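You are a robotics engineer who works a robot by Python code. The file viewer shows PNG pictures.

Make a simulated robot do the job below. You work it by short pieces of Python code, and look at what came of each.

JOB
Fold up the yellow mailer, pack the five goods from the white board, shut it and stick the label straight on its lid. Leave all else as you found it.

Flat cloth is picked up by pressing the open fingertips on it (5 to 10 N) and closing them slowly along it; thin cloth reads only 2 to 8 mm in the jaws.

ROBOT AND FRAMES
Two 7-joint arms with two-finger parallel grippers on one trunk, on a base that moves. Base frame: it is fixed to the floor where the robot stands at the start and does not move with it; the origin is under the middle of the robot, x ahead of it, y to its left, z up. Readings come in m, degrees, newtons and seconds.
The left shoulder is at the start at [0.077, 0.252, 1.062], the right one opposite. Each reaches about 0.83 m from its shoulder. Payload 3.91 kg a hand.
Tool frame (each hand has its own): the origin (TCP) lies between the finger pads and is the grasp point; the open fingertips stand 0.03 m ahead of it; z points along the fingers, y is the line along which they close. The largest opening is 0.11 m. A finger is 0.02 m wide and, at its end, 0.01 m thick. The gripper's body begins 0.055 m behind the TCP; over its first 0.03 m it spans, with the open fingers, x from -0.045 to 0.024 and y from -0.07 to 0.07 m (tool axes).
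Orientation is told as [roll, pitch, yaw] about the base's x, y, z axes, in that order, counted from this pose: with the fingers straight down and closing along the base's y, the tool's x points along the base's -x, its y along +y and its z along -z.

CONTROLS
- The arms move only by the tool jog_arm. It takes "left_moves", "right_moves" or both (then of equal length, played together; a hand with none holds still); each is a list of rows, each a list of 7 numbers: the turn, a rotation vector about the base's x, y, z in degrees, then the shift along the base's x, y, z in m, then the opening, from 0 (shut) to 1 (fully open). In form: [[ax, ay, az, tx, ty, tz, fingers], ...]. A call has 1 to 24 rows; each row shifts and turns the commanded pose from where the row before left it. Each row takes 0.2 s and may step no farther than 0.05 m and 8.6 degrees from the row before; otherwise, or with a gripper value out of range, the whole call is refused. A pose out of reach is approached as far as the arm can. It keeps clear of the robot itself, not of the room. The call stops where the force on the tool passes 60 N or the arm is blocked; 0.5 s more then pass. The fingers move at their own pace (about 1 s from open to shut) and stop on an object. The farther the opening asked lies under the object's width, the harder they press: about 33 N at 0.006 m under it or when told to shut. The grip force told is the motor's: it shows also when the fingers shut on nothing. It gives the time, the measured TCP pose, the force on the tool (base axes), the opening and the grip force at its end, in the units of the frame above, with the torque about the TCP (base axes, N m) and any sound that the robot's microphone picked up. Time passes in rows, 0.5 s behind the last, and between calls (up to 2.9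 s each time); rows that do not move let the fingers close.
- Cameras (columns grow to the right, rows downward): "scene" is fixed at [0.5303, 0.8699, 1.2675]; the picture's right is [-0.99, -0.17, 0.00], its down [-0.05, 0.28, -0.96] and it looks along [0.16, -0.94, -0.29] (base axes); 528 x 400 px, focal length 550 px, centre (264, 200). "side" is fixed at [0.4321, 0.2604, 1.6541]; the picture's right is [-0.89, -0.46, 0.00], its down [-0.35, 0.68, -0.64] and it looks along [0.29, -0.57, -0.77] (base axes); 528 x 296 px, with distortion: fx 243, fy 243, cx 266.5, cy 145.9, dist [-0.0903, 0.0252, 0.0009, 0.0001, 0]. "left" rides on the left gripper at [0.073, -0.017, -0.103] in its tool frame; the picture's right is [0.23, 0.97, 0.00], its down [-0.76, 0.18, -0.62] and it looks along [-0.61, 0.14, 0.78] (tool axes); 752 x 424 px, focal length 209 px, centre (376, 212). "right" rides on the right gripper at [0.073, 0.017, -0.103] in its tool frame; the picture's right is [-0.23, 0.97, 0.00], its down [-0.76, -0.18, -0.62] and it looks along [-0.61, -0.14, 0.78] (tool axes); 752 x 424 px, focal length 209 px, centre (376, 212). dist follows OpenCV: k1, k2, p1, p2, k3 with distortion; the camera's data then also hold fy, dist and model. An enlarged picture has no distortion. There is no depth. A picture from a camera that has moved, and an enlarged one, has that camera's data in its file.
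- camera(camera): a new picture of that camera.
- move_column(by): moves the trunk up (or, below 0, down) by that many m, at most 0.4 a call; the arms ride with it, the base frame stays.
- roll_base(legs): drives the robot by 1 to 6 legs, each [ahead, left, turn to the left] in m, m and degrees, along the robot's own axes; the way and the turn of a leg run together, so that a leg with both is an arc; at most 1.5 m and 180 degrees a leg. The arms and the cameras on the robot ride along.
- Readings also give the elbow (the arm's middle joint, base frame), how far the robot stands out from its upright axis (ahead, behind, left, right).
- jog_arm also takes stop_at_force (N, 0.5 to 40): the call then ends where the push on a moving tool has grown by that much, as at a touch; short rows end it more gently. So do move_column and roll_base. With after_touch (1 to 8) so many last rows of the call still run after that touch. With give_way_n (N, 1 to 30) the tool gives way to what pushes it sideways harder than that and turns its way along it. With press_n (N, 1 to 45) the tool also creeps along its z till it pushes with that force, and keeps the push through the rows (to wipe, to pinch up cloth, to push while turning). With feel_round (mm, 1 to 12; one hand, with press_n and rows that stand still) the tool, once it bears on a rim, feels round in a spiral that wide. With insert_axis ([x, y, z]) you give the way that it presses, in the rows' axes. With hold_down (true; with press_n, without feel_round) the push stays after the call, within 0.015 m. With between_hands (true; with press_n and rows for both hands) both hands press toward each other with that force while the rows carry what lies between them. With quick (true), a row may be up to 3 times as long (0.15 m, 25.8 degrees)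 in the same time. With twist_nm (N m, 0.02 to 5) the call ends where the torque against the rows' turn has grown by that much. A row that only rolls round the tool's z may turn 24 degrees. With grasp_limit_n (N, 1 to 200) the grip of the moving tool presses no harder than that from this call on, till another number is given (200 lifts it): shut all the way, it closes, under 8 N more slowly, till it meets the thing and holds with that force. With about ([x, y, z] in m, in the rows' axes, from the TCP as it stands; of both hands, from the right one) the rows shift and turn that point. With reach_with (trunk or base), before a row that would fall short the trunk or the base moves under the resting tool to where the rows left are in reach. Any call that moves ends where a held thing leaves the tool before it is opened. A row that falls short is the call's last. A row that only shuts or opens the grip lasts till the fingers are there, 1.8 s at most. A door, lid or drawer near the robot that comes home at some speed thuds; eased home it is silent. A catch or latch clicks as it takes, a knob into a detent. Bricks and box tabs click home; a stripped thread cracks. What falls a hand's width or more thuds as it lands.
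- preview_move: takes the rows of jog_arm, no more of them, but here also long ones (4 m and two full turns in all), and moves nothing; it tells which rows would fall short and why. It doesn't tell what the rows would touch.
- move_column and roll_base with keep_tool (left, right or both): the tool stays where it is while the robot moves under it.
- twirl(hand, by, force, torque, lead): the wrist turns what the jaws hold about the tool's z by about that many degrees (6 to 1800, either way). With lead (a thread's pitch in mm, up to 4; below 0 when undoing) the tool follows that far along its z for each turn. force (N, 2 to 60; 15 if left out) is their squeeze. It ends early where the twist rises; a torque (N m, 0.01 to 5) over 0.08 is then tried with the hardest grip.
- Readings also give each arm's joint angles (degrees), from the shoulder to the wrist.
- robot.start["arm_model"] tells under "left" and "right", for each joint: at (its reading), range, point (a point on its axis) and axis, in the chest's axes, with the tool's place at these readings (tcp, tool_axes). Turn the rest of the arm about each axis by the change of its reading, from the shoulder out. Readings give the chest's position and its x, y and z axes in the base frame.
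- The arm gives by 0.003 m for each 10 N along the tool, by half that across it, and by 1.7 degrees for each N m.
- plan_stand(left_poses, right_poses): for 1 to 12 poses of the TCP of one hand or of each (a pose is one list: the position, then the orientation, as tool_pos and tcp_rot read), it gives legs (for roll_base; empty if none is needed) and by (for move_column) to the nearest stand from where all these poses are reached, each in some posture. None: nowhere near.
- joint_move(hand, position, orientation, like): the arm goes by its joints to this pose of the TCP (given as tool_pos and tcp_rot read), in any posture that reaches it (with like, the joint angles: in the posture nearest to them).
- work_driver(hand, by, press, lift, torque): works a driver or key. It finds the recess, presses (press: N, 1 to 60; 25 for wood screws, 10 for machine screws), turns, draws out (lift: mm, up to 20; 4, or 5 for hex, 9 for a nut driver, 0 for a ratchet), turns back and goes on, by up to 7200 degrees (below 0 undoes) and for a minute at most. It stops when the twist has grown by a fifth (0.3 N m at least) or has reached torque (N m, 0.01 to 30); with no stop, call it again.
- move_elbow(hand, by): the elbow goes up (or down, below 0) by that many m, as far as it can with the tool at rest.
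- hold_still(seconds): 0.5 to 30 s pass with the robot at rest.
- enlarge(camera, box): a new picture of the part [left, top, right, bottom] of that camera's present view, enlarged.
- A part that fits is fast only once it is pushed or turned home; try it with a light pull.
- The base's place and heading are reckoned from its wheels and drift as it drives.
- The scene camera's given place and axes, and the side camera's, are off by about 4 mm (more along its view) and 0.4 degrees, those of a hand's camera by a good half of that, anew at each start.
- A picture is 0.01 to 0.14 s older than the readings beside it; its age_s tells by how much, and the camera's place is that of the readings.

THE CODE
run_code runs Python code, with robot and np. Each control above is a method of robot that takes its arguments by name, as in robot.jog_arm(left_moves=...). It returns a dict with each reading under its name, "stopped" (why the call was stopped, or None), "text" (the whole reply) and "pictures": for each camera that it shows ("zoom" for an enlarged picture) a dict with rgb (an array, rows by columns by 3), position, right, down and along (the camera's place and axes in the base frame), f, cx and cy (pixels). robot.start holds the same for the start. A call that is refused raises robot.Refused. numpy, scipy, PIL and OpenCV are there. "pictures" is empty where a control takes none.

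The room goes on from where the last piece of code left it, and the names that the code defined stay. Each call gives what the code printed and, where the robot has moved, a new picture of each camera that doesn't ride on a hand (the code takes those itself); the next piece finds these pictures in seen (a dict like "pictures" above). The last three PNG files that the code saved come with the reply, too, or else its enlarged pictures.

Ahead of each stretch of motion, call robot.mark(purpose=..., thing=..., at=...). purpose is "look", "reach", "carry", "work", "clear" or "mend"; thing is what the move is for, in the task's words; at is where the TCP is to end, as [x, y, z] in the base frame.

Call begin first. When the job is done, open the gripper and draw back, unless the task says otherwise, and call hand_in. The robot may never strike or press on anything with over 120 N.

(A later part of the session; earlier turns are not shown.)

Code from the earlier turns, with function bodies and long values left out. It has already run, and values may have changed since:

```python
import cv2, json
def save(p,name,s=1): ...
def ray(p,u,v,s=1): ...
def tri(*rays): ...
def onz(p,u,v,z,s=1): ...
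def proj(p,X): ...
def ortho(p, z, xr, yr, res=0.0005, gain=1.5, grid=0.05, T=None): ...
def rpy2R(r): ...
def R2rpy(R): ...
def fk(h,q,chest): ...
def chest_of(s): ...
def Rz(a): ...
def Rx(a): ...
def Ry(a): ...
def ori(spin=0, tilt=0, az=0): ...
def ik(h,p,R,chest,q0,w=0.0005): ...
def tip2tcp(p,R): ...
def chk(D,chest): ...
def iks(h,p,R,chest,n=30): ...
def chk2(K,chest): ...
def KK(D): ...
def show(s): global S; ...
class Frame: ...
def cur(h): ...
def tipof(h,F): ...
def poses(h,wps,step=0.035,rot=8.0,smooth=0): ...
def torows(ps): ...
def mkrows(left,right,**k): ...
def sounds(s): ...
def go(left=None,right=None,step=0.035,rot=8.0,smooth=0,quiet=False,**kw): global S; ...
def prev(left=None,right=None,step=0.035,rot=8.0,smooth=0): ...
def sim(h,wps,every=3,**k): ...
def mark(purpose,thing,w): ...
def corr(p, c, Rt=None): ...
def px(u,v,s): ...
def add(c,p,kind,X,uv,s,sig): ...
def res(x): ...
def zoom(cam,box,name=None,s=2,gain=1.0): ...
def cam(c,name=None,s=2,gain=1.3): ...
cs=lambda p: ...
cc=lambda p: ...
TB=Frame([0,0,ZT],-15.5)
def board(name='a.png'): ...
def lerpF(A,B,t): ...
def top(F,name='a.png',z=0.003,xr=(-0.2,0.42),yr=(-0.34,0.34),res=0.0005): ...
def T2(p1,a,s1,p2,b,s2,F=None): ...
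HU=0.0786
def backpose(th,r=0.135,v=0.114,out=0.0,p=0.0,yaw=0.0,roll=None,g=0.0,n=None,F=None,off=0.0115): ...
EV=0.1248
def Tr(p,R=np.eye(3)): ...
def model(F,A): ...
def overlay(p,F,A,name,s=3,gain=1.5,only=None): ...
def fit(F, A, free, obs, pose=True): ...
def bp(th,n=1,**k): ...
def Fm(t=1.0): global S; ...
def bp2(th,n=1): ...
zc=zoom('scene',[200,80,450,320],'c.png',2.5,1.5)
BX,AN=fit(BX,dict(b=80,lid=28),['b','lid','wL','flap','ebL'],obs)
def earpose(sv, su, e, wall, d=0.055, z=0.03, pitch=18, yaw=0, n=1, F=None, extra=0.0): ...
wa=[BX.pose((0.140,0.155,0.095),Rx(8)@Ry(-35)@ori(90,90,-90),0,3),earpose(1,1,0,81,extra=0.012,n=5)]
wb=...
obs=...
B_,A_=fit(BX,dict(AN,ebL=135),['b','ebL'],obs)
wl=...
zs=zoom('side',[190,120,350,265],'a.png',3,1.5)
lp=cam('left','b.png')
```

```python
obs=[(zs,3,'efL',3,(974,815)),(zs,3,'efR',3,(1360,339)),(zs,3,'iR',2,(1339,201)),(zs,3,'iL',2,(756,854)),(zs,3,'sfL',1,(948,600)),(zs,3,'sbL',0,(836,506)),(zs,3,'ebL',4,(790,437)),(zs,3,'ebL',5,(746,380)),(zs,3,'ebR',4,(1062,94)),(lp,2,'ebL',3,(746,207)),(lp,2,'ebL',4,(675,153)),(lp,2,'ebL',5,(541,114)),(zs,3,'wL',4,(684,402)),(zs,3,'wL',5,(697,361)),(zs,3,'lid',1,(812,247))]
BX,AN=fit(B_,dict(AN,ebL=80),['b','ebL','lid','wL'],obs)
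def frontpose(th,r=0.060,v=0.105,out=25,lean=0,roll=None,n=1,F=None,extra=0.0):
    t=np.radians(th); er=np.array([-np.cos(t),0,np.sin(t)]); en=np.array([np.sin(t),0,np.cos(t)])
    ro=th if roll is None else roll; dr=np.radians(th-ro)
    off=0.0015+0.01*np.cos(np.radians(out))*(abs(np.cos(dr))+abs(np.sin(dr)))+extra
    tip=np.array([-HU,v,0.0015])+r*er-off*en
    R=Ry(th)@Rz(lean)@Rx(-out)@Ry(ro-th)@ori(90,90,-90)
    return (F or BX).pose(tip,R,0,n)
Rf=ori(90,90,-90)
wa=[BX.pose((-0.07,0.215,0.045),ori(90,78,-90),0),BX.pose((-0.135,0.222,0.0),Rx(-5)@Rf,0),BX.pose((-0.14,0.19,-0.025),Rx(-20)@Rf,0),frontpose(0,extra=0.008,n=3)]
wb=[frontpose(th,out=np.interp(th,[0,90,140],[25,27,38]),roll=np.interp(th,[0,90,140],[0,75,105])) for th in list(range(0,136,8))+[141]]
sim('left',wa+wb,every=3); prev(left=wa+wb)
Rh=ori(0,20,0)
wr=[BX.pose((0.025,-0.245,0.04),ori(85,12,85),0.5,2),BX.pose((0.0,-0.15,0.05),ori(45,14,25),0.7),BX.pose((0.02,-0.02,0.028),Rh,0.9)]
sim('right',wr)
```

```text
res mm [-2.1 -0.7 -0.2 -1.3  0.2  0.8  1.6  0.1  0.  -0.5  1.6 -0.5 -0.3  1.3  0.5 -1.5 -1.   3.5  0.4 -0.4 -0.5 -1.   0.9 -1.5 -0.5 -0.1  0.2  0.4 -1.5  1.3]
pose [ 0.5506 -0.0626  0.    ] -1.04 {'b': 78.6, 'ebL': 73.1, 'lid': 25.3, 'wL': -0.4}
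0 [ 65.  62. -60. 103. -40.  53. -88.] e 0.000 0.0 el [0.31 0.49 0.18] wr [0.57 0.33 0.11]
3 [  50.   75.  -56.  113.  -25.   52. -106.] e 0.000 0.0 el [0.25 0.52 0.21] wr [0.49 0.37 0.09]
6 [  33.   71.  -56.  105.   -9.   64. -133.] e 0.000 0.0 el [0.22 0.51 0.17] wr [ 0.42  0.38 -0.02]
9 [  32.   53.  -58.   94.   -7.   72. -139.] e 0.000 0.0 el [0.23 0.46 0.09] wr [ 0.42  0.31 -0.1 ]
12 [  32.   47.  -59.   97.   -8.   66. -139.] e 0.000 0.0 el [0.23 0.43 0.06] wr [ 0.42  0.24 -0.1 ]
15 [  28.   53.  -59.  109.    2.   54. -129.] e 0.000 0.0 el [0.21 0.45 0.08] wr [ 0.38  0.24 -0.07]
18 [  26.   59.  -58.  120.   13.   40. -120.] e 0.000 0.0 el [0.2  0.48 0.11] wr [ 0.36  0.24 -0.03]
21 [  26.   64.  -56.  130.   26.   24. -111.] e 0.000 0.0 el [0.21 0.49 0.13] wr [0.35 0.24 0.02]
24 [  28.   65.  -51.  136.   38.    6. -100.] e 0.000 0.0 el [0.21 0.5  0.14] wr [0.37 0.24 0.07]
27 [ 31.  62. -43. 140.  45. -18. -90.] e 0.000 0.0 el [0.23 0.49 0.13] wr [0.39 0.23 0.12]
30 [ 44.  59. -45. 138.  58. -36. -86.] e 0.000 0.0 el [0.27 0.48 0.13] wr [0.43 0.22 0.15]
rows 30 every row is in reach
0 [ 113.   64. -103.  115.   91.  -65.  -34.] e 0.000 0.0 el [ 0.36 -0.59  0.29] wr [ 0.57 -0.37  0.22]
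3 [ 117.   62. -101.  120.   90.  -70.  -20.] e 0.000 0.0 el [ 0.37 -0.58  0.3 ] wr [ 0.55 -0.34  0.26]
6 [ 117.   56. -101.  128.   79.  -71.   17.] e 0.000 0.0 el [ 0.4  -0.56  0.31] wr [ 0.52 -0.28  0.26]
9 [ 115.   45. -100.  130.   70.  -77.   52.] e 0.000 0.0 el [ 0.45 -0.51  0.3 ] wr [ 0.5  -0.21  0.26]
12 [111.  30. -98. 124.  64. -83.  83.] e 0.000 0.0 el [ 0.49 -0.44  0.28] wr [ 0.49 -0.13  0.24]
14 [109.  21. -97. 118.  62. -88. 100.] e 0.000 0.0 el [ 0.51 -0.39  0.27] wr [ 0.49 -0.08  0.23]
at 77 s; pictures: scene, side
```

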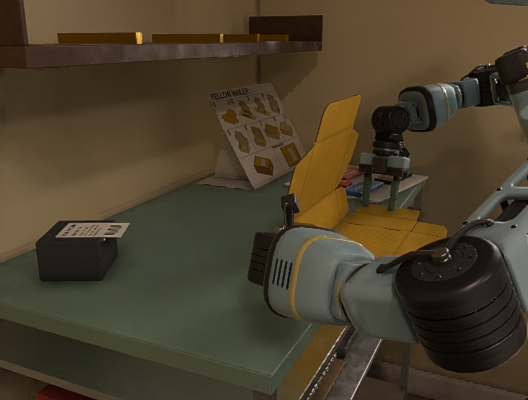

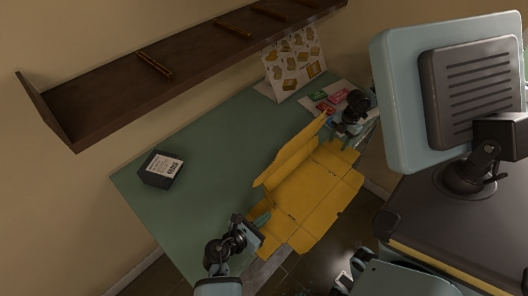

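```python
def fp(th,**k): return frontpose(th,out=np.interp(th,[0,40,100,141],[16,13,15,34]),roll=np.interp(th,[0,100,141],[0,92,112]),**k)
wa=[BX.pose((-0.07,0.215,0.045),ori(90,76,-90),0),BX.pose((-0.135,0.222,0.01),Rx(4)@Rf,0),BX.pose((-0.14,0.20,-0.025),Rx(-10)@Rf,0),fp(0,extra=0.008,n=3)]
wb=[fp(th) for th in list(range(0,136,8))+[141]]
sim('left',wa+wb,every=2); prev(left=wa+wb)
```

```text
0 [ 65.  62. -60. 103. -40.  53. -88.] e 0.000 0.0 el [0.31 0.49 0.18] wr [0.57 0.33 0.11]
2 [ 56.  71. -57. 111. -32.  51. -98.] e 0.000 0.0 el [0.27 0.51 0.2 ] wr [0.51 0.35 0.1 ]
4 [  46.   77.  -57.  114.  -22.   52. -113.] e 0.000 0.0 el [0.24 0.52 0.21] wr [0.47 0.37 0.07]
6 [  37.   77.  -58.  112.  -13.   55. -129.] e 0.000 0.0 el [0.22 0.52 0.21] wr [0.42 0.38 0.03]
8 [  33.   64.  -59.  100.   -9.   67. -137.] e 0.000 0.0 el [0.22 0.49 0.14] wr [ 0.42  0.36 -0.06]
10 [  34.   56.  -60.  102.  -10.   61. -137.] e 0.000 0.0 el [0.23 0.47 0.1 ] wr [ 0.42  0.29 -0.07]
12 [  35.   53.  -61.  104.  -11.   57. -136.] e 0.000 0.0 el [0.24 0.45 0.08] wr [ 0.42  0.26 -0.07]
14 [  35.   57.  -62.  111.   -6.   50. -126.] e 0.000 0.0 el [0.23 0.47 0.1 ] wr [ 0.4   0.26 -0.05]
16 [  36.   61.  -65.  117.   -1.   43. -114.] e 0.000 0.0 el [0.23 0.48 0.12] wr [ 0.39  0.26 -0.02]
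18 [  39.   64.  -67.  121.    3.   37. -102.] e 0.000 0.0 el [0.24 0.49 0.14] wr [0.39 0.26 0.  ]
20 [ 44.  66. -69. 125.   8.  31. -89.] e 0.000 0.0 el [0.25 0.5  0.15] wr [0.39 0.26 0.03]
22 [ 50.  68. -73. 127.  11.  25. -75.] e 0.000 0.0 el [0.26 0.5  0.17] wr [0.4  0.26 0.05]
24 [ 59.  69. -79. 128.  12.  21. -58.] e 0.000 0.0 el [0.27 0.5  0.18] wr [0.42 0.26 0.07]
26 [ 64.  70. -81. 132.  16.  10. -50.] e 0.000 0.0 el [0.28 0.51 0.19] wr [0.42 0.25 0.09]
28 [ 77.  69. -90. 135.  23.  -3. -45.] e 0.000 0.0 el [0.3  0.51 0.21] wr [0.42 0.24 0.12]
30 [  95.   67. -104.  135.   36.  -11.  -46.] e 0.000 0.0 el [0.33 0.5  0.24] wr [0.44 0.23 0.14]
rows 30 every row is in reach
at 77 s; pictures: scene, side
```

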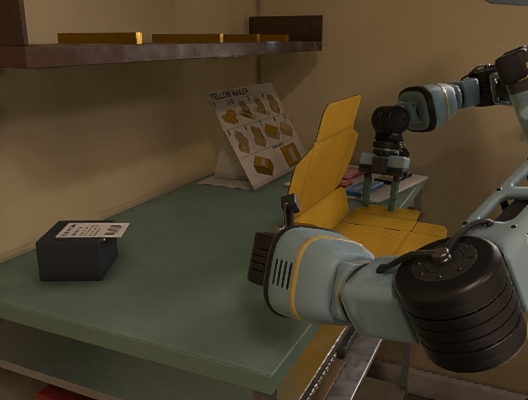

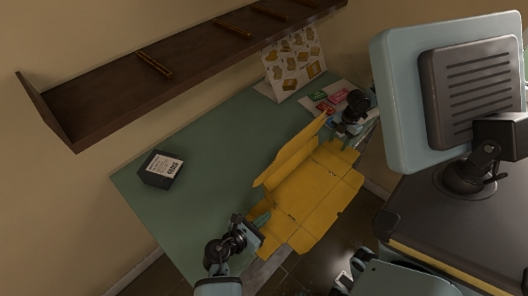

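```python
def fp(th,**k): return frontpose(th,out=np.interp(th,[0,40,100,141],[16,13,15,33]),lean=np.interp(th,[0,60,141],[0,0,20]),roll=np.interp(th,[0,100,141],[0,92,110]),**k)
wr=[BX.pose((0.025,-0.245,0.045),ori(85,12,85),0.5,2),BX.pose((0.0,-0.15,0.055),ori(45,14,25),0.7),BX.pose((0.022,-0.02,0.030),Rh,0.9)]
wa=[BX.pose((-0.07,0.218,0.048),ori(90,76,-90),0),BX.pose((-0.137,0.226,0.015),Rx(5)@Rf,0),BX.pose((-0.14,0.21,-0.028),Rx(-10)@Rf,0),fp(0,extra=0.012,n=4)]
mark('reach','front wall of the yellow mailer',wa[-1])
go(left=wa,right=wr,smooth=1); print(tipof('right',BX),tipof('left',BX))
w=BX.pose((0.022,-0.02,0.007),Rh,0.9,2)
go(right=[w,BX.pose((0.022,-0.02,0.007),Rh,0.9,4)],press_n=32,insert_axis=[0,0,-1],hold_down=True); print(tipof('right',BX))
zs=zoom('side',[190,120,370,290]); overlay(zs,BX,AN,'a.png'); lp=cam('left'); overlay(lp,BX,AN,'b.png',2)
```

```text
>> ["left joints allow a turn about the tool's z of: [80.0, -350.0]", "right joints allow a turn about the tool's z of: [90.0, -290.0]"]
t 81.1 stopped: None
l pos [0.4184, -0.0406, 0.8288] rot [-179.4, 74.1, -106.1] F [-0.4, -0.7, -0.4] M [-0.02, -0.01, -0.01] w 0.0001 g 25.7 q [  35.   52.  -62.  102.  -11.   58. -138.] el [0.35 0.37 0.94]
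r pos [0.5189, -0.2294, 0.9081] rot [-0.3, -20.1, -16.4] F [-0.1, 0.6, -0.1] M [0.03, 0.01, 0.02] w 0.0988 g 0.1 q [108.  20. -98. 117.  61. -88. 100.] el [ 0.39 -0.51  1.13]
[ 0.0214 -0.0197  0.0204] [-0.1391  0.104  -0.0225]
  >> ["right joints allow a turn about the tool's z of: [100.0, -290.0]"]
t 82.5 stopped: None
l pos [0.4172, -0.0423, 0.8311] rot [-179.2, 74.2, -105.9] F [0.6, 0.6, 0.1] M [-0.02, -0.01, 0.02] w 0.0001 g 25.4 q [  35.   52.  -62.  102.  -11.   58. -138.] el [0.35 0.37 0.94]
r pos [0.5177, -0.2297, 0.8938] rot [-0.1, -20.6, -16.4] F [-2.3, -2.4, 31.6] M [-0.26, 0.13, -0.02] w 0.0989 g 0.1 q [107.  20. -98. 117.  58. -87. 100.] el [ 0.39 -0.51  1.12]
[ 0.0206 -0.0202  0.0062]
at 83 s; pictures: scene, side, a.png, b.png
```

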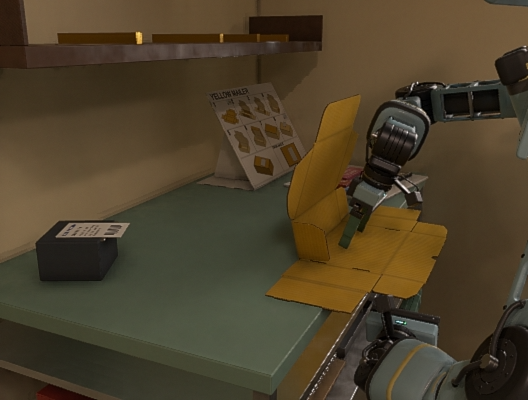

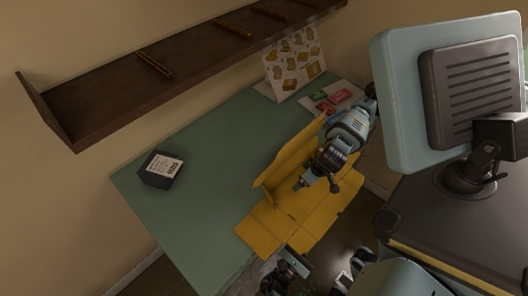

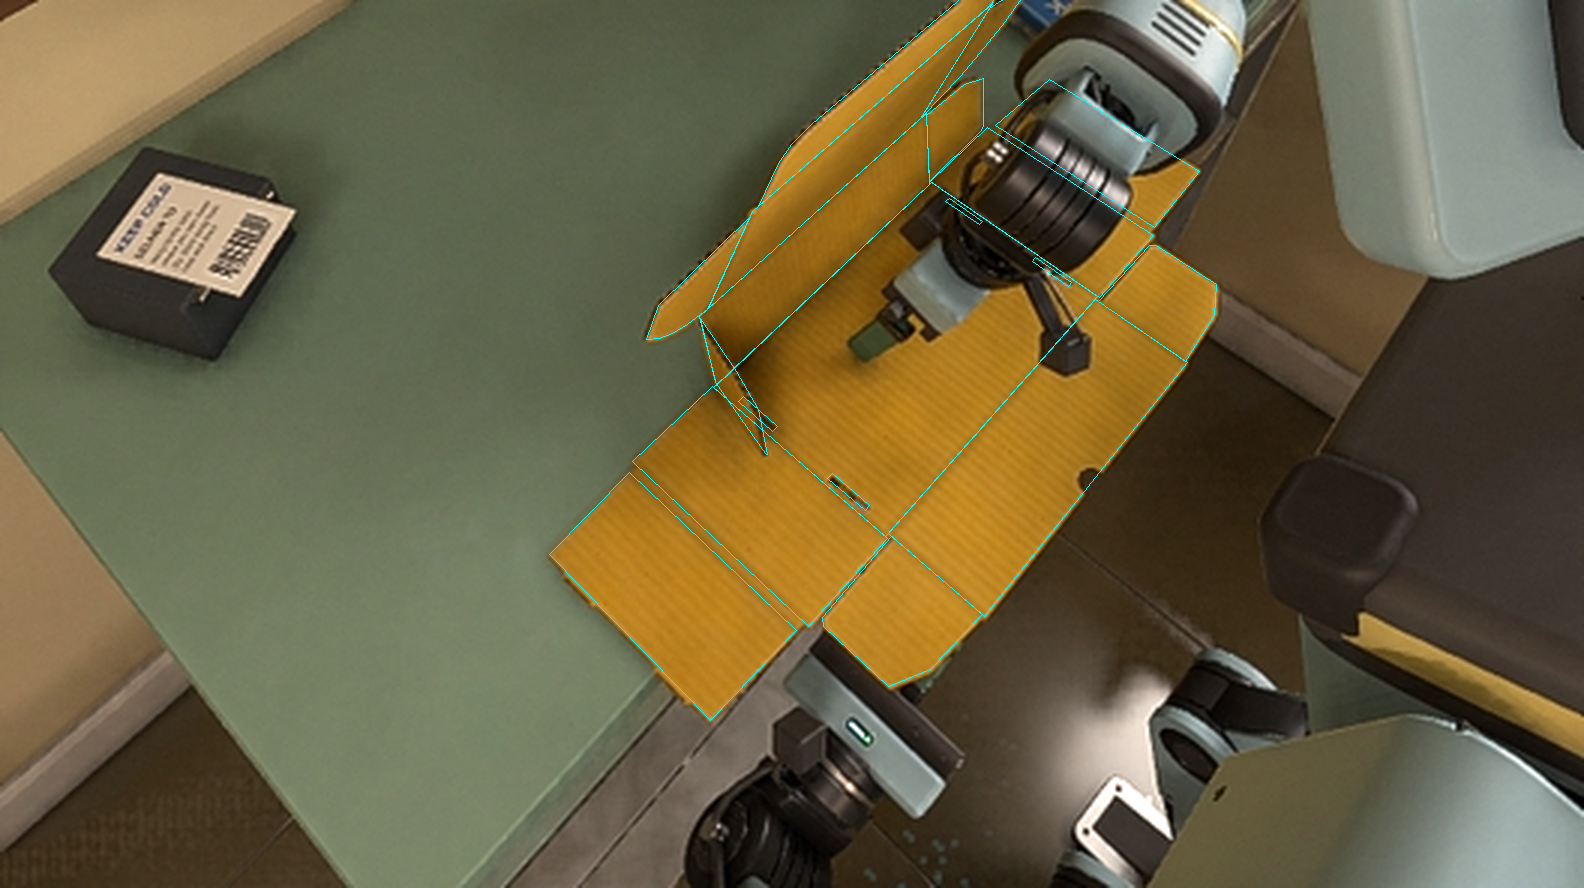

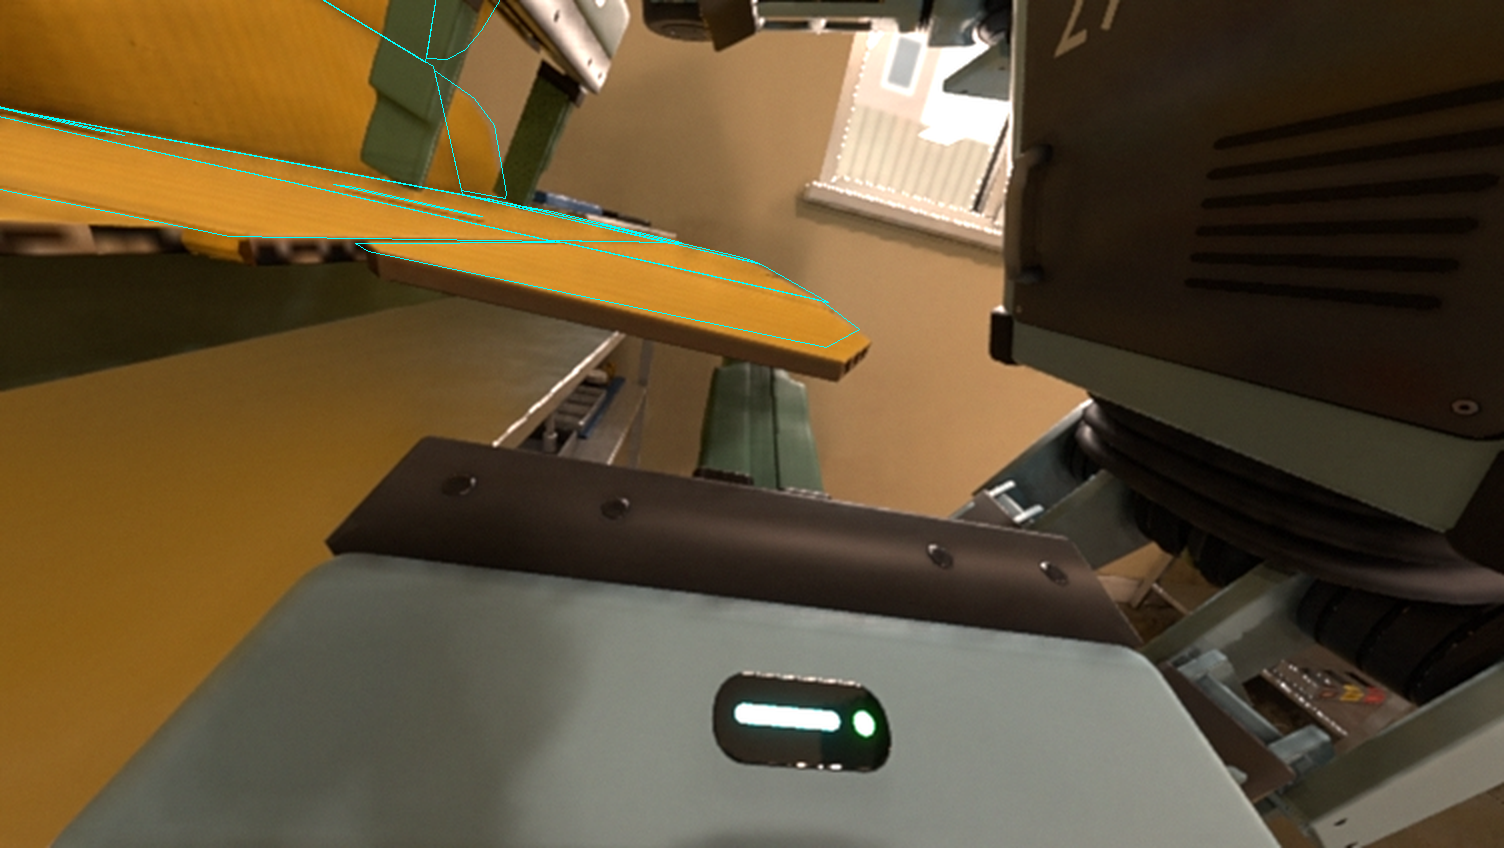

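```python
from matplotlib.path import Path as MP
def hboxes(h,g):
    w=g*0.055; B={}
    for s,n in ((1,'+'),(-1,'-')):
        for nm,xh,y0,y1,z0,z1 in (('tip',.01,0,.01,.005,.03),('root',.0105,0,.016,-.042,.005),('carr',.012,.003,.022,-.055,-.042)):
            B[nm+n]=((0,s*(w+(y0+y1)/2),(z0+z1)/2),(xh,(y1-y0)/2,(z1-z0)/2))
    B['body']=((0,0,-.083),(.024,.062,.028)); B['sbox']=((-.0345,0,-.095),(.0105,.022,.025)); B['flange']=((0,0,-.13),(.036,.036,.02)); B['wrist']=((0,0,-.19),(.046,.046,.042))
    B['cam']=((.081,-.017 if h=='left' else .017,-.112),(.019,.017,.019))
    return B
def samp(X,res=0.004):
    o=X[0]; e1=(X[1]-o)/np.linalg.norm(X[1]-o); n=np.cross(e1,X[-1]-o); n/=np.linalg.norm(n); e2=np.cross(n,e1)
    U=np.c_[(X-o)@e1,(X-o)@e2]; g=np.mgrid[U[:,0].min():U[:,0].max():res,U[:,1].min():U[:,1].max():res].reshape(2,-1).T
    g=g[MP(U).contains_points(g)]; E=[a+(b-a)*t for a,b in zip(U,np.roll(U,-1,0)) for t in np.linspace(0,1,max(2,int(np.linalg.norm(b-a)/0.002)))]
    g=np.r_[g,E]; return o+g[:,:1]*e1+g[:,1:]*e2
TABLE=np.array([TB.w([a,b,-0.0015]) for a in np.arange(0.5255,1.1,0.008) for b in np.arange(-0.76,0.42,0.008)])
def clr(h,w,F,A,lim=0.006,extra=None):
    p,R,g=w[:3]; out=[]
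    PP={k:samp(X) for k,X in model(F,A).items() if k[0]!='s'}; PP['table']=TABLE
    if extra: PP.update(extra)
    for k,X in PP.items():
        L=(X-p)@R
        for n,(c,hs) in hboxes(h,g).items():
            q=np.abs(L-c)-hs; d=(np.linalg.norm(np.maximum(q,0),axis=1)+np.minimum(q.max(1),0)).min()-0.0015
            if d<lim: out.append('%s/%s %.0f'%(n,k,d*1000))
    return ', '.join(out)
for th in (0,30,60,90,110,125,141):
    print(th,clr('left',fp(th),BX,dict(AN,f=th)),'| R:',clr('right',(*cur('right'),0.9),BX,dict(AN,f=th)))
```

```text
Traceback (most recent call last):
  File "code56", line 2, in <module>
    from matplotlib.path import Path as MP
ModuleNotFoundError: No module named 'matplotlib'
at 83 s; pictures: none, as the robot has not moved
```

```python
def hboxes(h,g):
    w=g*0.055; B={}
    for s,n in ((1,'+'),(-1,'-')):
        for nm,xh,y0,y1,z0,z1 in (('tip',.01,0,.01,.005,.03),('root',.0105,0,.016,-.042,.005),('carr',.012,.003,.022,-.055,-.042)):
            B[nm+n]=((0,s*(w+(y0+y1)/2),(z0+z1)/2),(xh,(y1-y0)/2,(z1-z0)/2))
    B['body']=((0,0,-.083),(.024,.062,.028)); B['sbox']=((-.0345,0,-.095),(.0105,.022,.025)); B['flange']=((0,0,-.13),(.036,.036,.02)); B['wrist']=((0,0,-.19),(.046,.046,.042))
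    B['cam']=((.081,-.017 if h=='left' else .017,-.112),(.019,.017,.019))
    return B
def samp(X,res=0.004):
    o=X[0]; e1=(X[1]-o)/np.linalg.norm(X[1]-o); n=np.cross(e1,X[-1]-o); n/=np.linalg.norm(n); e2=np.cross(n,e1)
    U=np.c_[(X-o)@e1,(X-o)@e2]; g=np.mgrid[U[:,0].min():U[:,0].max():res,U[:,1].min():U[:,1].max():res].reshape(2,-1).T
    Uc=(U*1000).astype(np.float32); g=g[[cv2.pointPolygonTest(Uc,(float(a*1000),float(b*1000)),False)>=0 for a,b in g]]
    E=[a+(b-a)*t for a,b in zip(U,np.roll(U,-1,0)) for t in np.linspace(0,1,max(2,int(np.linalg.norm(b-a)/0.002)))]
    g=np.r_[g,E]; return o+g[:,:1]*e1+g[:,1:]*e2
TABLE=np.array([TB.w([a,b,-0.0015]) for a in np.arange(0.5255,1.1,0.008) for b in np.arange(-0.76,0.42,0.008)])
def clr(h,w,F,A,lim=0.006,extra=None):
    p,R,g=w[:3]; out=[]
    PP={k:samp(X) for k,X in model(F,A).items() if k[0]!='s'}; PP['table']=TABLE
    if extra: PP.update(extra)
    for k,X in PP.items():
        L=(X-p)@R
        for n,(c,hs) in hboxes(h,g).items():
            q=np.abs(L-c)-hs; d=(np.linalg.norm(np.maximum(q,0),axis=1)+np.minimum(q.max(1),0)).min()-0.0015
            if d<lim: out.append('%s/%s %.0f'%(n,k,d*1000))
    return ', '.join(out)
for th in (0,30,60,90,110,125,141):
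    print(th,clr('left',fp(th),BX,dict(AN,f=th)),'| R:',clr('right',(*cur('right'),0.9),BX,dict(AN,f=th)))
```

```text
0 tip+/f 0, tip-/f 0, tip+/efL 5, tip-/efL 5 | R: tip+/base -0, tip-/base -0, tip+/table 3, tip-/table 4
30 tip+/f 1, tip-/f 0, tip+/efL 5, root+/efL 6, tip-/efL 4, root-/efL 5, body/efL 5, body/oL 4 | R: tip+/base -0, tip-/base -0, tip+/table 3, tip-/table 4
60 tip+/f 1, tip-/f 0, tip+/efL 5, tip-/efL 4, root-/efL 5, body/efL 3, body/oL 1 | R: tip+/base -0, tip-/base -0, tip+/table 3, tip-/table 4
90 tip+/f 2, tip-/f 0, tip+/efL 6, tip-/efL 4, root-/efL 6, body/efL 3 | R: tip+/base -0, tip-/base -0, tip+/table 3, tip-/table 4
110 tip+/f 3, tip-/f 1, tip-/efL 5 | R: tip+/base -0, tip-/base -0, tip+/table 3, tip-/table 4
125 tip+/f 4, tip-/f 0, tip-/efL 6 | R: tip+/base -0, tip-/base -0, tip+/table 3, tip-/table 4
141 tip+/f 5, tip-/f 0 | R: tip+/base -0, tip-/base -0, tip+/table 3, tip-/table 4
at 83 s; pictures: none, as the robot has not moved
```

```python
wb=[fp(th,r=0.063) for th in list(range(0,129,8))+[134,138,141]]
mark('work','front wall of the yellow mailer',wb[-1])
go(left=wb); print(tipof('right',BX),tipof('left',BX))
zs=zoom('side',[190,120,370,290]); overlay(zs,BX,dict(AN,f=140),'a.png'); lp=cam('left'); overlay(lp,BX,dict(AN,f=140),'b.png',2)
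```

```text
>> ["left joints allow a turn about the tool's z of: [240.0, -180.0]"]
t 86.9 stopped: None
l pos [0.5047, -0.0699, 0.9308] rot [52.2, -9.6, 178.8] F [-6.2, 0.9, 1.0] M [-0.01, 0.16, -0.13] w 0.0001 g 25.5 q [ 140.   48. -147.  130.    7.    5.  -10.] el [0.51 0.32 1.24]
r pos [0.5179, -0.2296, 0.8937] rot [0.0, -20.7, -16.4] F [-1.4, -1.9, 31.6] M [-0.29, 0.07, -0.1] w 0.0989 g 0.3 q [107.  20. -98. 117.  58. -87. 100.] el [ 0.39 -0.51  1.12]
[ 0.0208 -0.02    0.0061] [-0.0446  0.1056  0.0532]
at 87 s; pictures: scene, side, a.png, b.png
```

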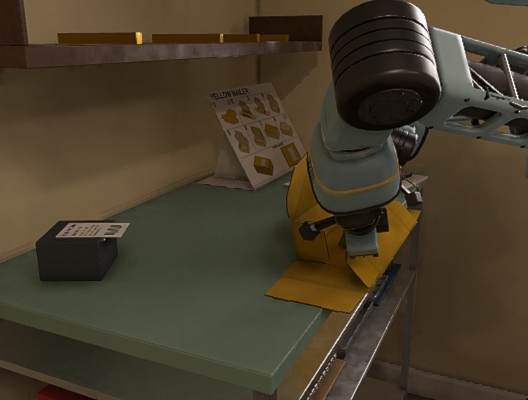

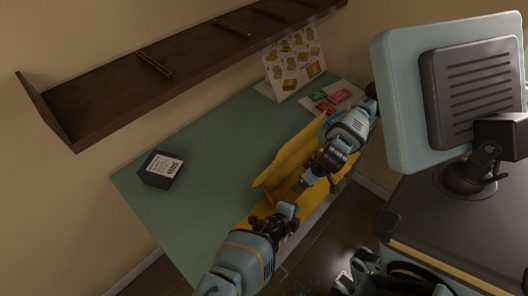

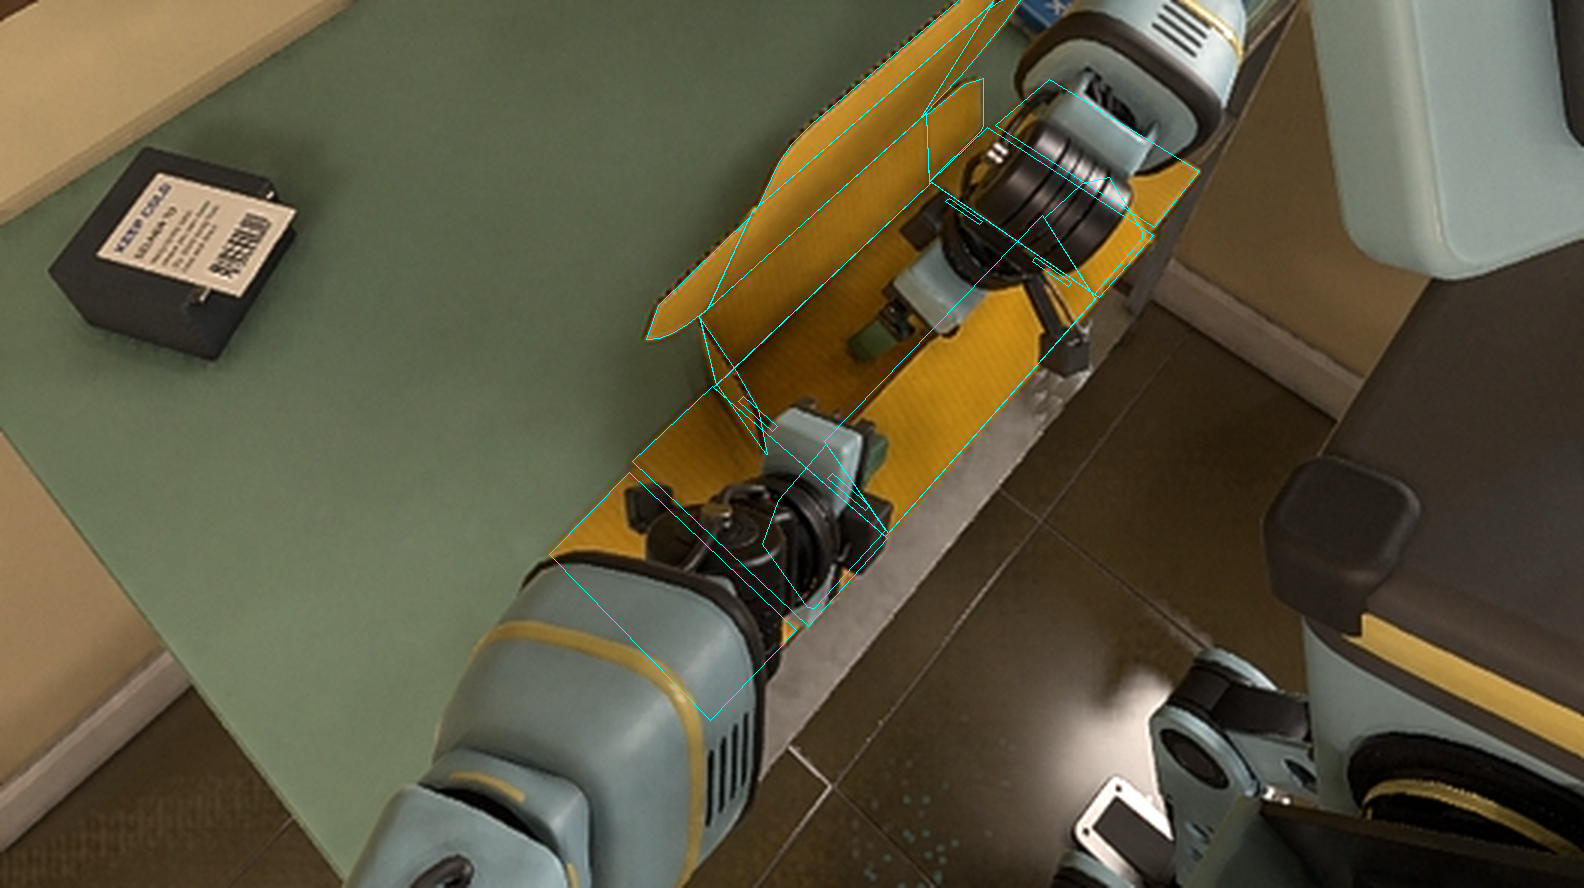

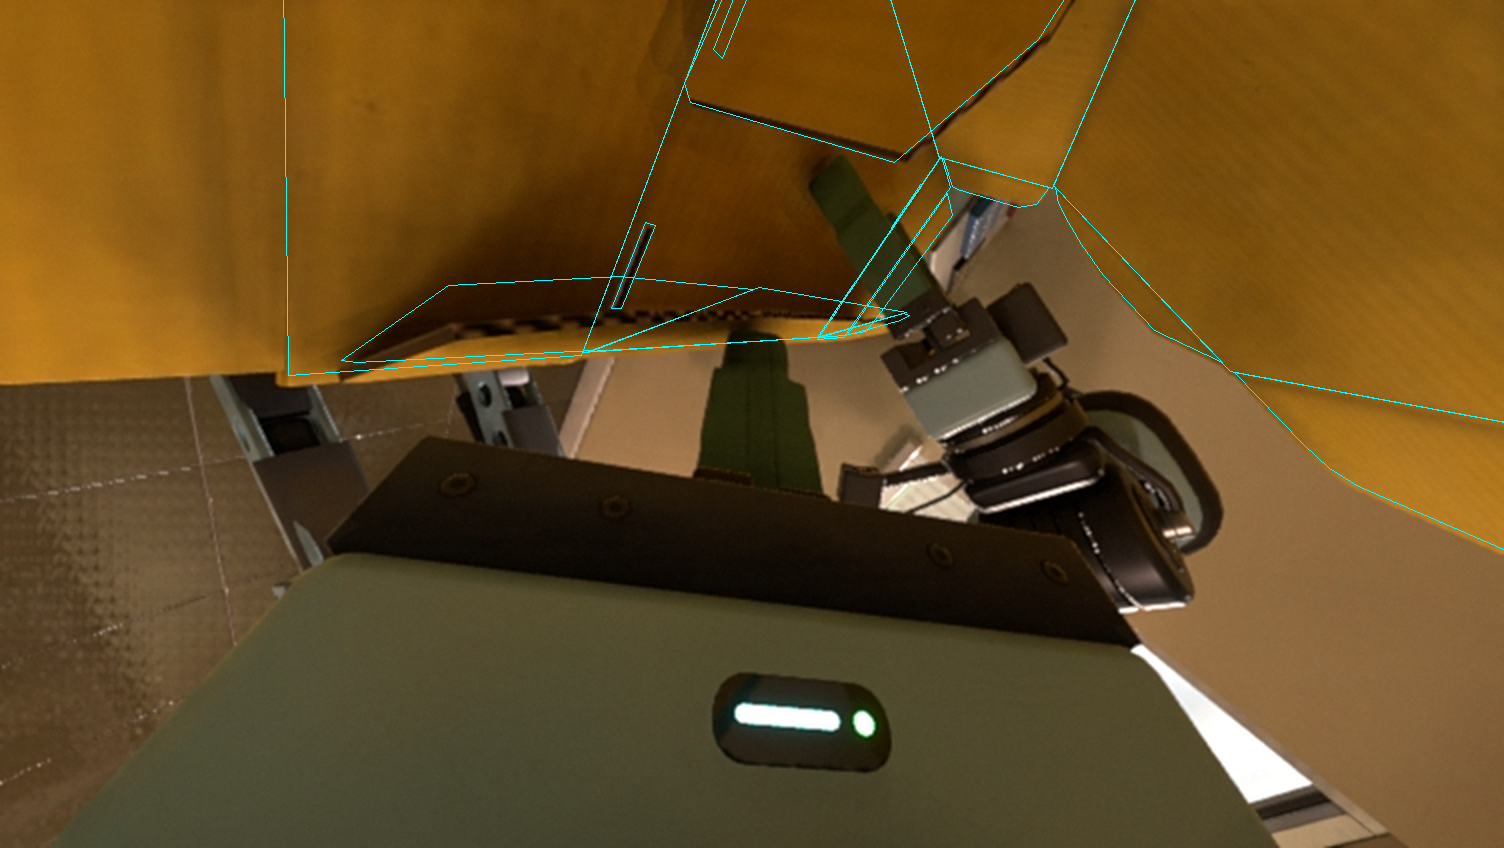

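```python
tl=tipof('left',BX); Rl=BX.M.T@cur('left')[1]
go(left=[BX.pose(tl+[0.005,0,-0.0055],Rl,0,2),BX.pose(tl+[0.005,0,-0.0055],Rl,0,2)]); print(tipof('left',BX))
lp=cam('left'); overlay(lp,BX,dict(AN,f=138),'b.png',2)
def fb(th,ro,v=0.105,extra=0): return frontpose(th,r=0.063,v=v,out=np.interp(th,[70,100,141],[18,18,33]),lean=np.interp(th,[70,141],[16,20]),roll=ro,extra=extra)
wl=[fb(th,ro) for th,ro in [(132,103),(120,92),(108,82),(96,72),(84,62),(72,52),(62,44)]]
e0=earpose(1,-1,0,74,extra=0.010)
wl2=wl+[e0]
for th,w in zip((132,120,108,96,84,74,74,74),wl2): print(th,clr('left',w,BX,dict(AN,f=th),lim=0.003))
sim('left',wl2); prev(left=wl2)
```

```text
>> ["left joints allow a turn about the tool's z of: [240.0, -190.0]"]
t 88.0 stopped: None
l pos [0.5107, -0.071, 0.9252] rot [52.5, -9.8, 178.7] F [-7.6, 2.9, 4.3] M [-0.01, 0.23, -0.18] w 0.0001 g 25.7 q [ 139.   48. -146.  129.    7.    6.  -10.] el [0.51 0.31 1.23]
r pos [0.5179, -0.2296, 0.8938] rot [0.0, -20.7, -16.4] F [-1.0, -1.4, 31.7] M [-0.28, 0.05, -0.08] w 0.0989 g 0.8 q [107.  20. -98. 117.  58. -87. 100.] el [ 0.39 -0.51  1.12]
[-0.0386  0.1062  0.0477]
132 tip-/f 1
120 tip-/f 1
108 tip-/f 1
96 tip-/f 1
84 tip-/f 1
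74 tip-/f 3
74 
74 
0 [ 139.   48. -146.  128.    7.    6.  -10.] e 0.000 0.0 el [0.41 0.44 0.38] wr [0.49 0.22 0.18]
3 [ 127.   61. -135.  136.   -5.   -0.  -22.] e 0.000 0.0 el [0.36 0.49 0.32] wr [0.45 0.23 0.17]
6 [ 105.   70. -118.  138.  -16.    0.  -33.] e 0.000 0.0 el [0.32 0.51 0.27] wr [0.42 0.24 0.14]
9 [ 64.  74. -82. 140. -27.   0. -47.] e 0.000 0.0 el [0.26 0.51 0.21] wr [0.38 0.25 0.12]
12 [ 15.  64. -39. 138. -32.   9. -72.] e 0.000 0.0 el [0.18 0.5  0.14] wr [0.35 0.25 0.07]
15 [ 19.  69. -35. 131. -36.  27. -79.] e 0.000 0.0 el [0.19 0.51 0.16] wr [0.39 0.29 0.08]
18 [ 25.  71. -34. 125. -43.  42. -88.] e 0.000 0.0 el [0.21 0.51 0.18] wr [0.43 0.32 0.09]
19 [ 27.  72. -33. 123. -45.  47. -91.] e 0.000 0.0 el [0.21 0.51 0.18] wr [0.45 0.33 0.1 ]
rows 19 every row is in reach
at 88 s; pictures: scene, side, b.png
```

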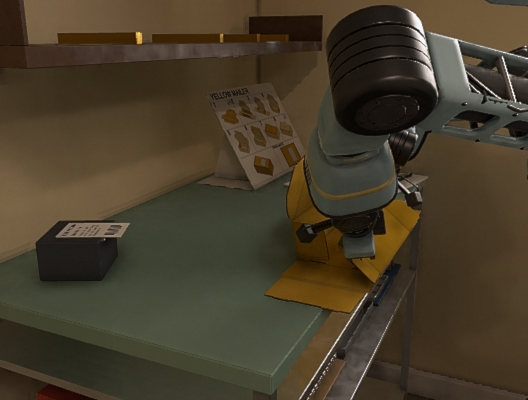

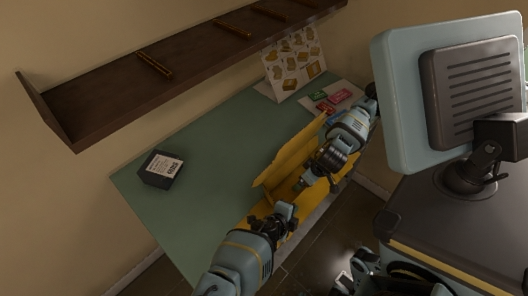

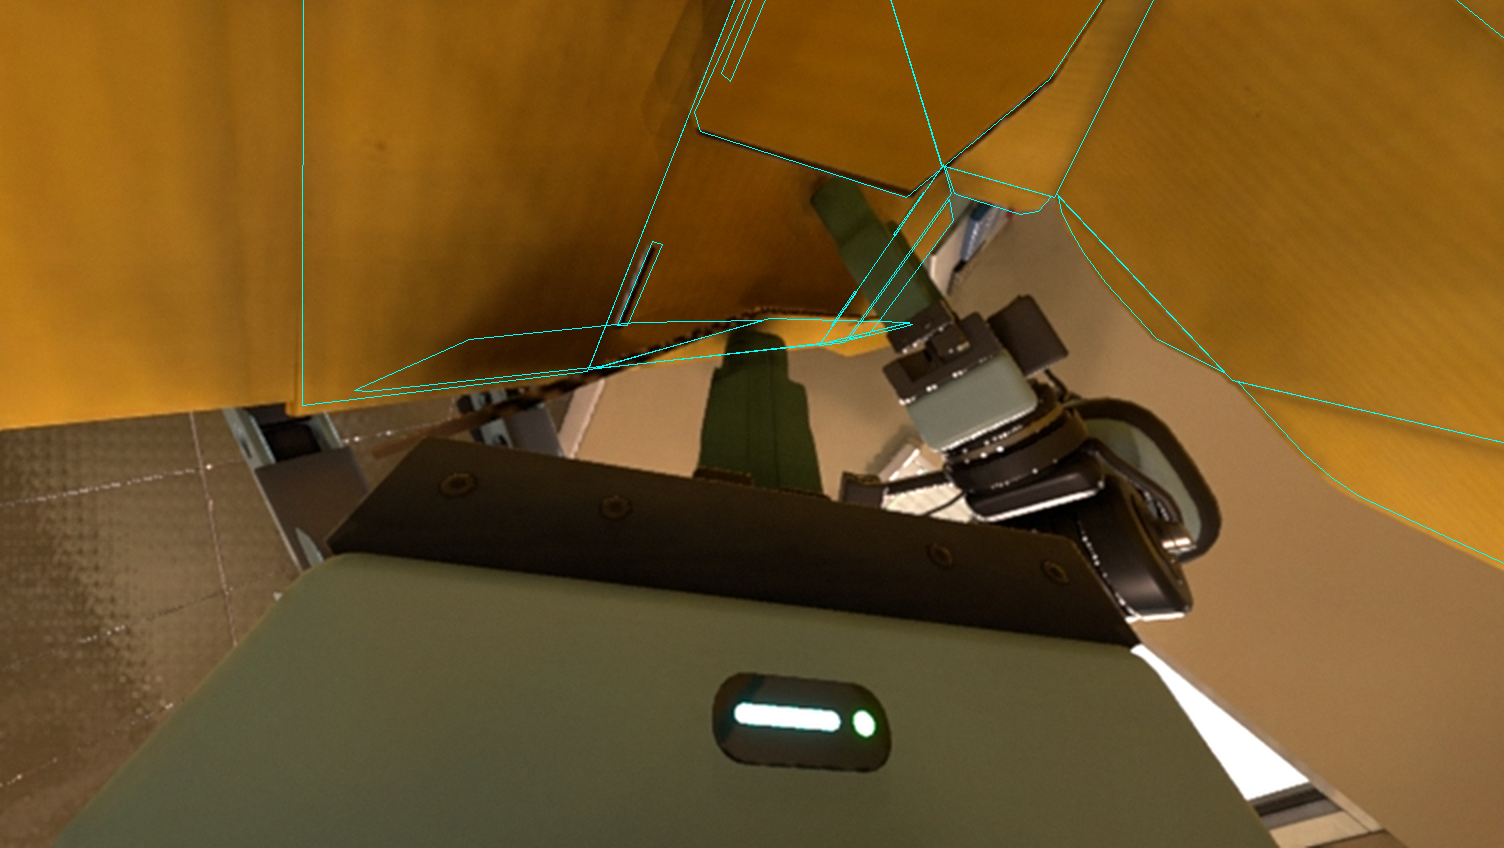

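```python
def R_left(pitch,az,roll): return Rz(az+90)@Rx(pitch)@Ry(roll)@ori(90,90,-90)
wl=[BX.pose((-0.058,0.112,0.063),R_left(35,-80,98),0),BX.pose((-0.083,0.125,0.068),R_left(30,-82,78),0),BX.pose((-0.107,0.15,0.060),R_left(24,-86,50),0),BX.pose((-0.118,0.175,0.045),R_left(20,-89,22),0),earpose(1,-1,0,74,extra=0.012)]
for th,w in zip((122,100,80,74,74),wl): print(th,clr('left',w,BX,dict(AN,f=th),lim=0.003))
wb=[earpose(1,-1,e,w) for e,w in [(0,76),(15,79),(30,82),(45,82),(60,81),(75,79),(90,77),(102,75),(114,73),(126,71),(136,69),(145,68),(150,68)]]
print(clr('left',wb[-1],BX,dict(AN,f=70,efL=145),lim=0.004))
sim('left',wl+wb); prev(left=wl+wb)
```

```text
122 tip-/f 3
100 tip-/efL 3
80 tip-/efL 3, root-/efL -1
74 
74 
tip+/efL -5, tip-/efL 1
0 [ 139.   48. -146.  128.    7.    6.  -10.] e 0.000 0.0 el [0.41 0.44 0.38] wr [0.49 0.22 0.18]
3 [ 139.   60. -146.  136.  -10.    6.  -17.] e 0.000 0.0 el [0.36 0.48 0.35] wr [0.45 0.24 0.18]
6 [ 131.   70. -141.  135.  -21.   14.  -35.] e 0.000 0.0 el [0.32 0.51 0.32] wr [0.44 0.27 0.16]
9 [ 120.   76. -131.  133.  -22.   24.  -61.] e 0.000 0.0 el [0.28 0.52 0.29] wr [0.44 0.3  0.14]
12 [ 111.   79. -125.  129.  -19.   32.  -90.] e 0.000 0.0 el [0.27 0.53 0.28] wr [0.44 0.32 0.12]
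15 [ 103.   78. -119.  124.  -15.   36. -118.] e 0.000 0.0 el [0.27 0.52 0.27] wr [0.44 0.33 0.1 ]
18 [ 104.   71. -117.  117.  -12.   38. -117.] e 0.000 0.0 el [0.31 0.51 0.26] wr [0.49 0.32 0.1 ]
21 [ 104.   64. -115.  114.   -9.   34. -116.] e 0.000 0.0 el [0.34 0.49 0.26] wr [0.52 0.29 0.1 ]
24 [ 103.   58. -114.  113.   -8.   30. -115.] e 0.000 0.0 el [0.37 0.47 0.25] wr [0.53 0.25 0.1 ]
27 [ 102.   57. -114.  118.   -8.   24. -115.] e 0.000 0.0 el [0.38 0.47 0.25] wr [0.51 0.23 0.1 ]
28 [ 102.   57. -114.  118.   -8.   23. -115.] e 0.000 0.0 el [0.38 0.47 0.24] wr [0.5  0.23 0.1 ]
rows 28 every row is in reach
at 88 s; pictures: scene, side
```

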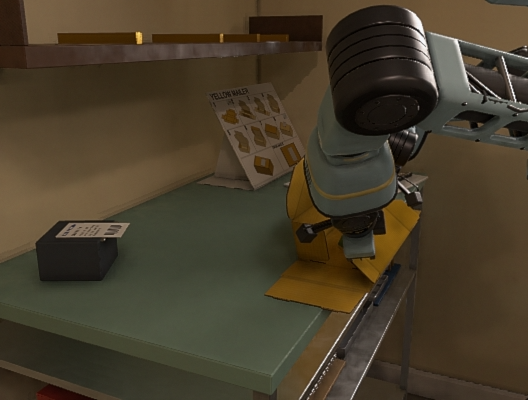

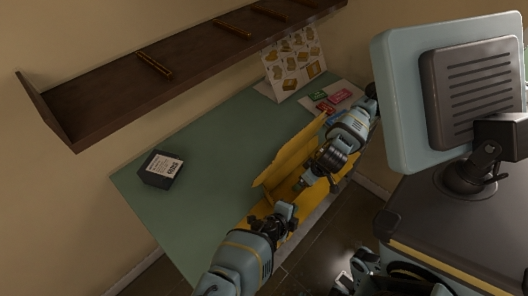

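```python
mark('reach','left front ear of the yellow mailer',wl[-1])
go(left=wl); print(tipof('left',BX))
zs=zoom('side',[190,120,370,290]); overlay(zs,BX,dict(AN,f=78),'a.png'); lp=cam('left'); overlay(lp,BX,dict(AN,f=78),'b.png',2)
```

```text
>> ["left joints allow a turn about the tool's z of: [60.0, -310.0]"]
t 92.4 stopped: None
l pos [0.4714, 0.0248, 0.8958] rot [-1.9, 72.9, 71.9] F [-0.9, 0.6, 0.1] M [0.03, 0.01, 0.0] w 0.0001 g 25.4 q [  91.   78. -106.  123.  -18.   37. -117.] el [0.4  0.43 1.11]
r pos [0.5181, -0.2296, 0.8937] rot [0.0, -20.7, -16.5] F [-2.0, -1.1, 32.6] M [-0.27, 0.09, -0.12] w 0.0989 g 0.0 q [107.  20. -98. 117.  58. -87. 100.] el [ 0.39 -0.51  1.12]
[-0.1066  0.1819  0.0275]
at 92 s; pictures: scene, side, a.png, b.png
```

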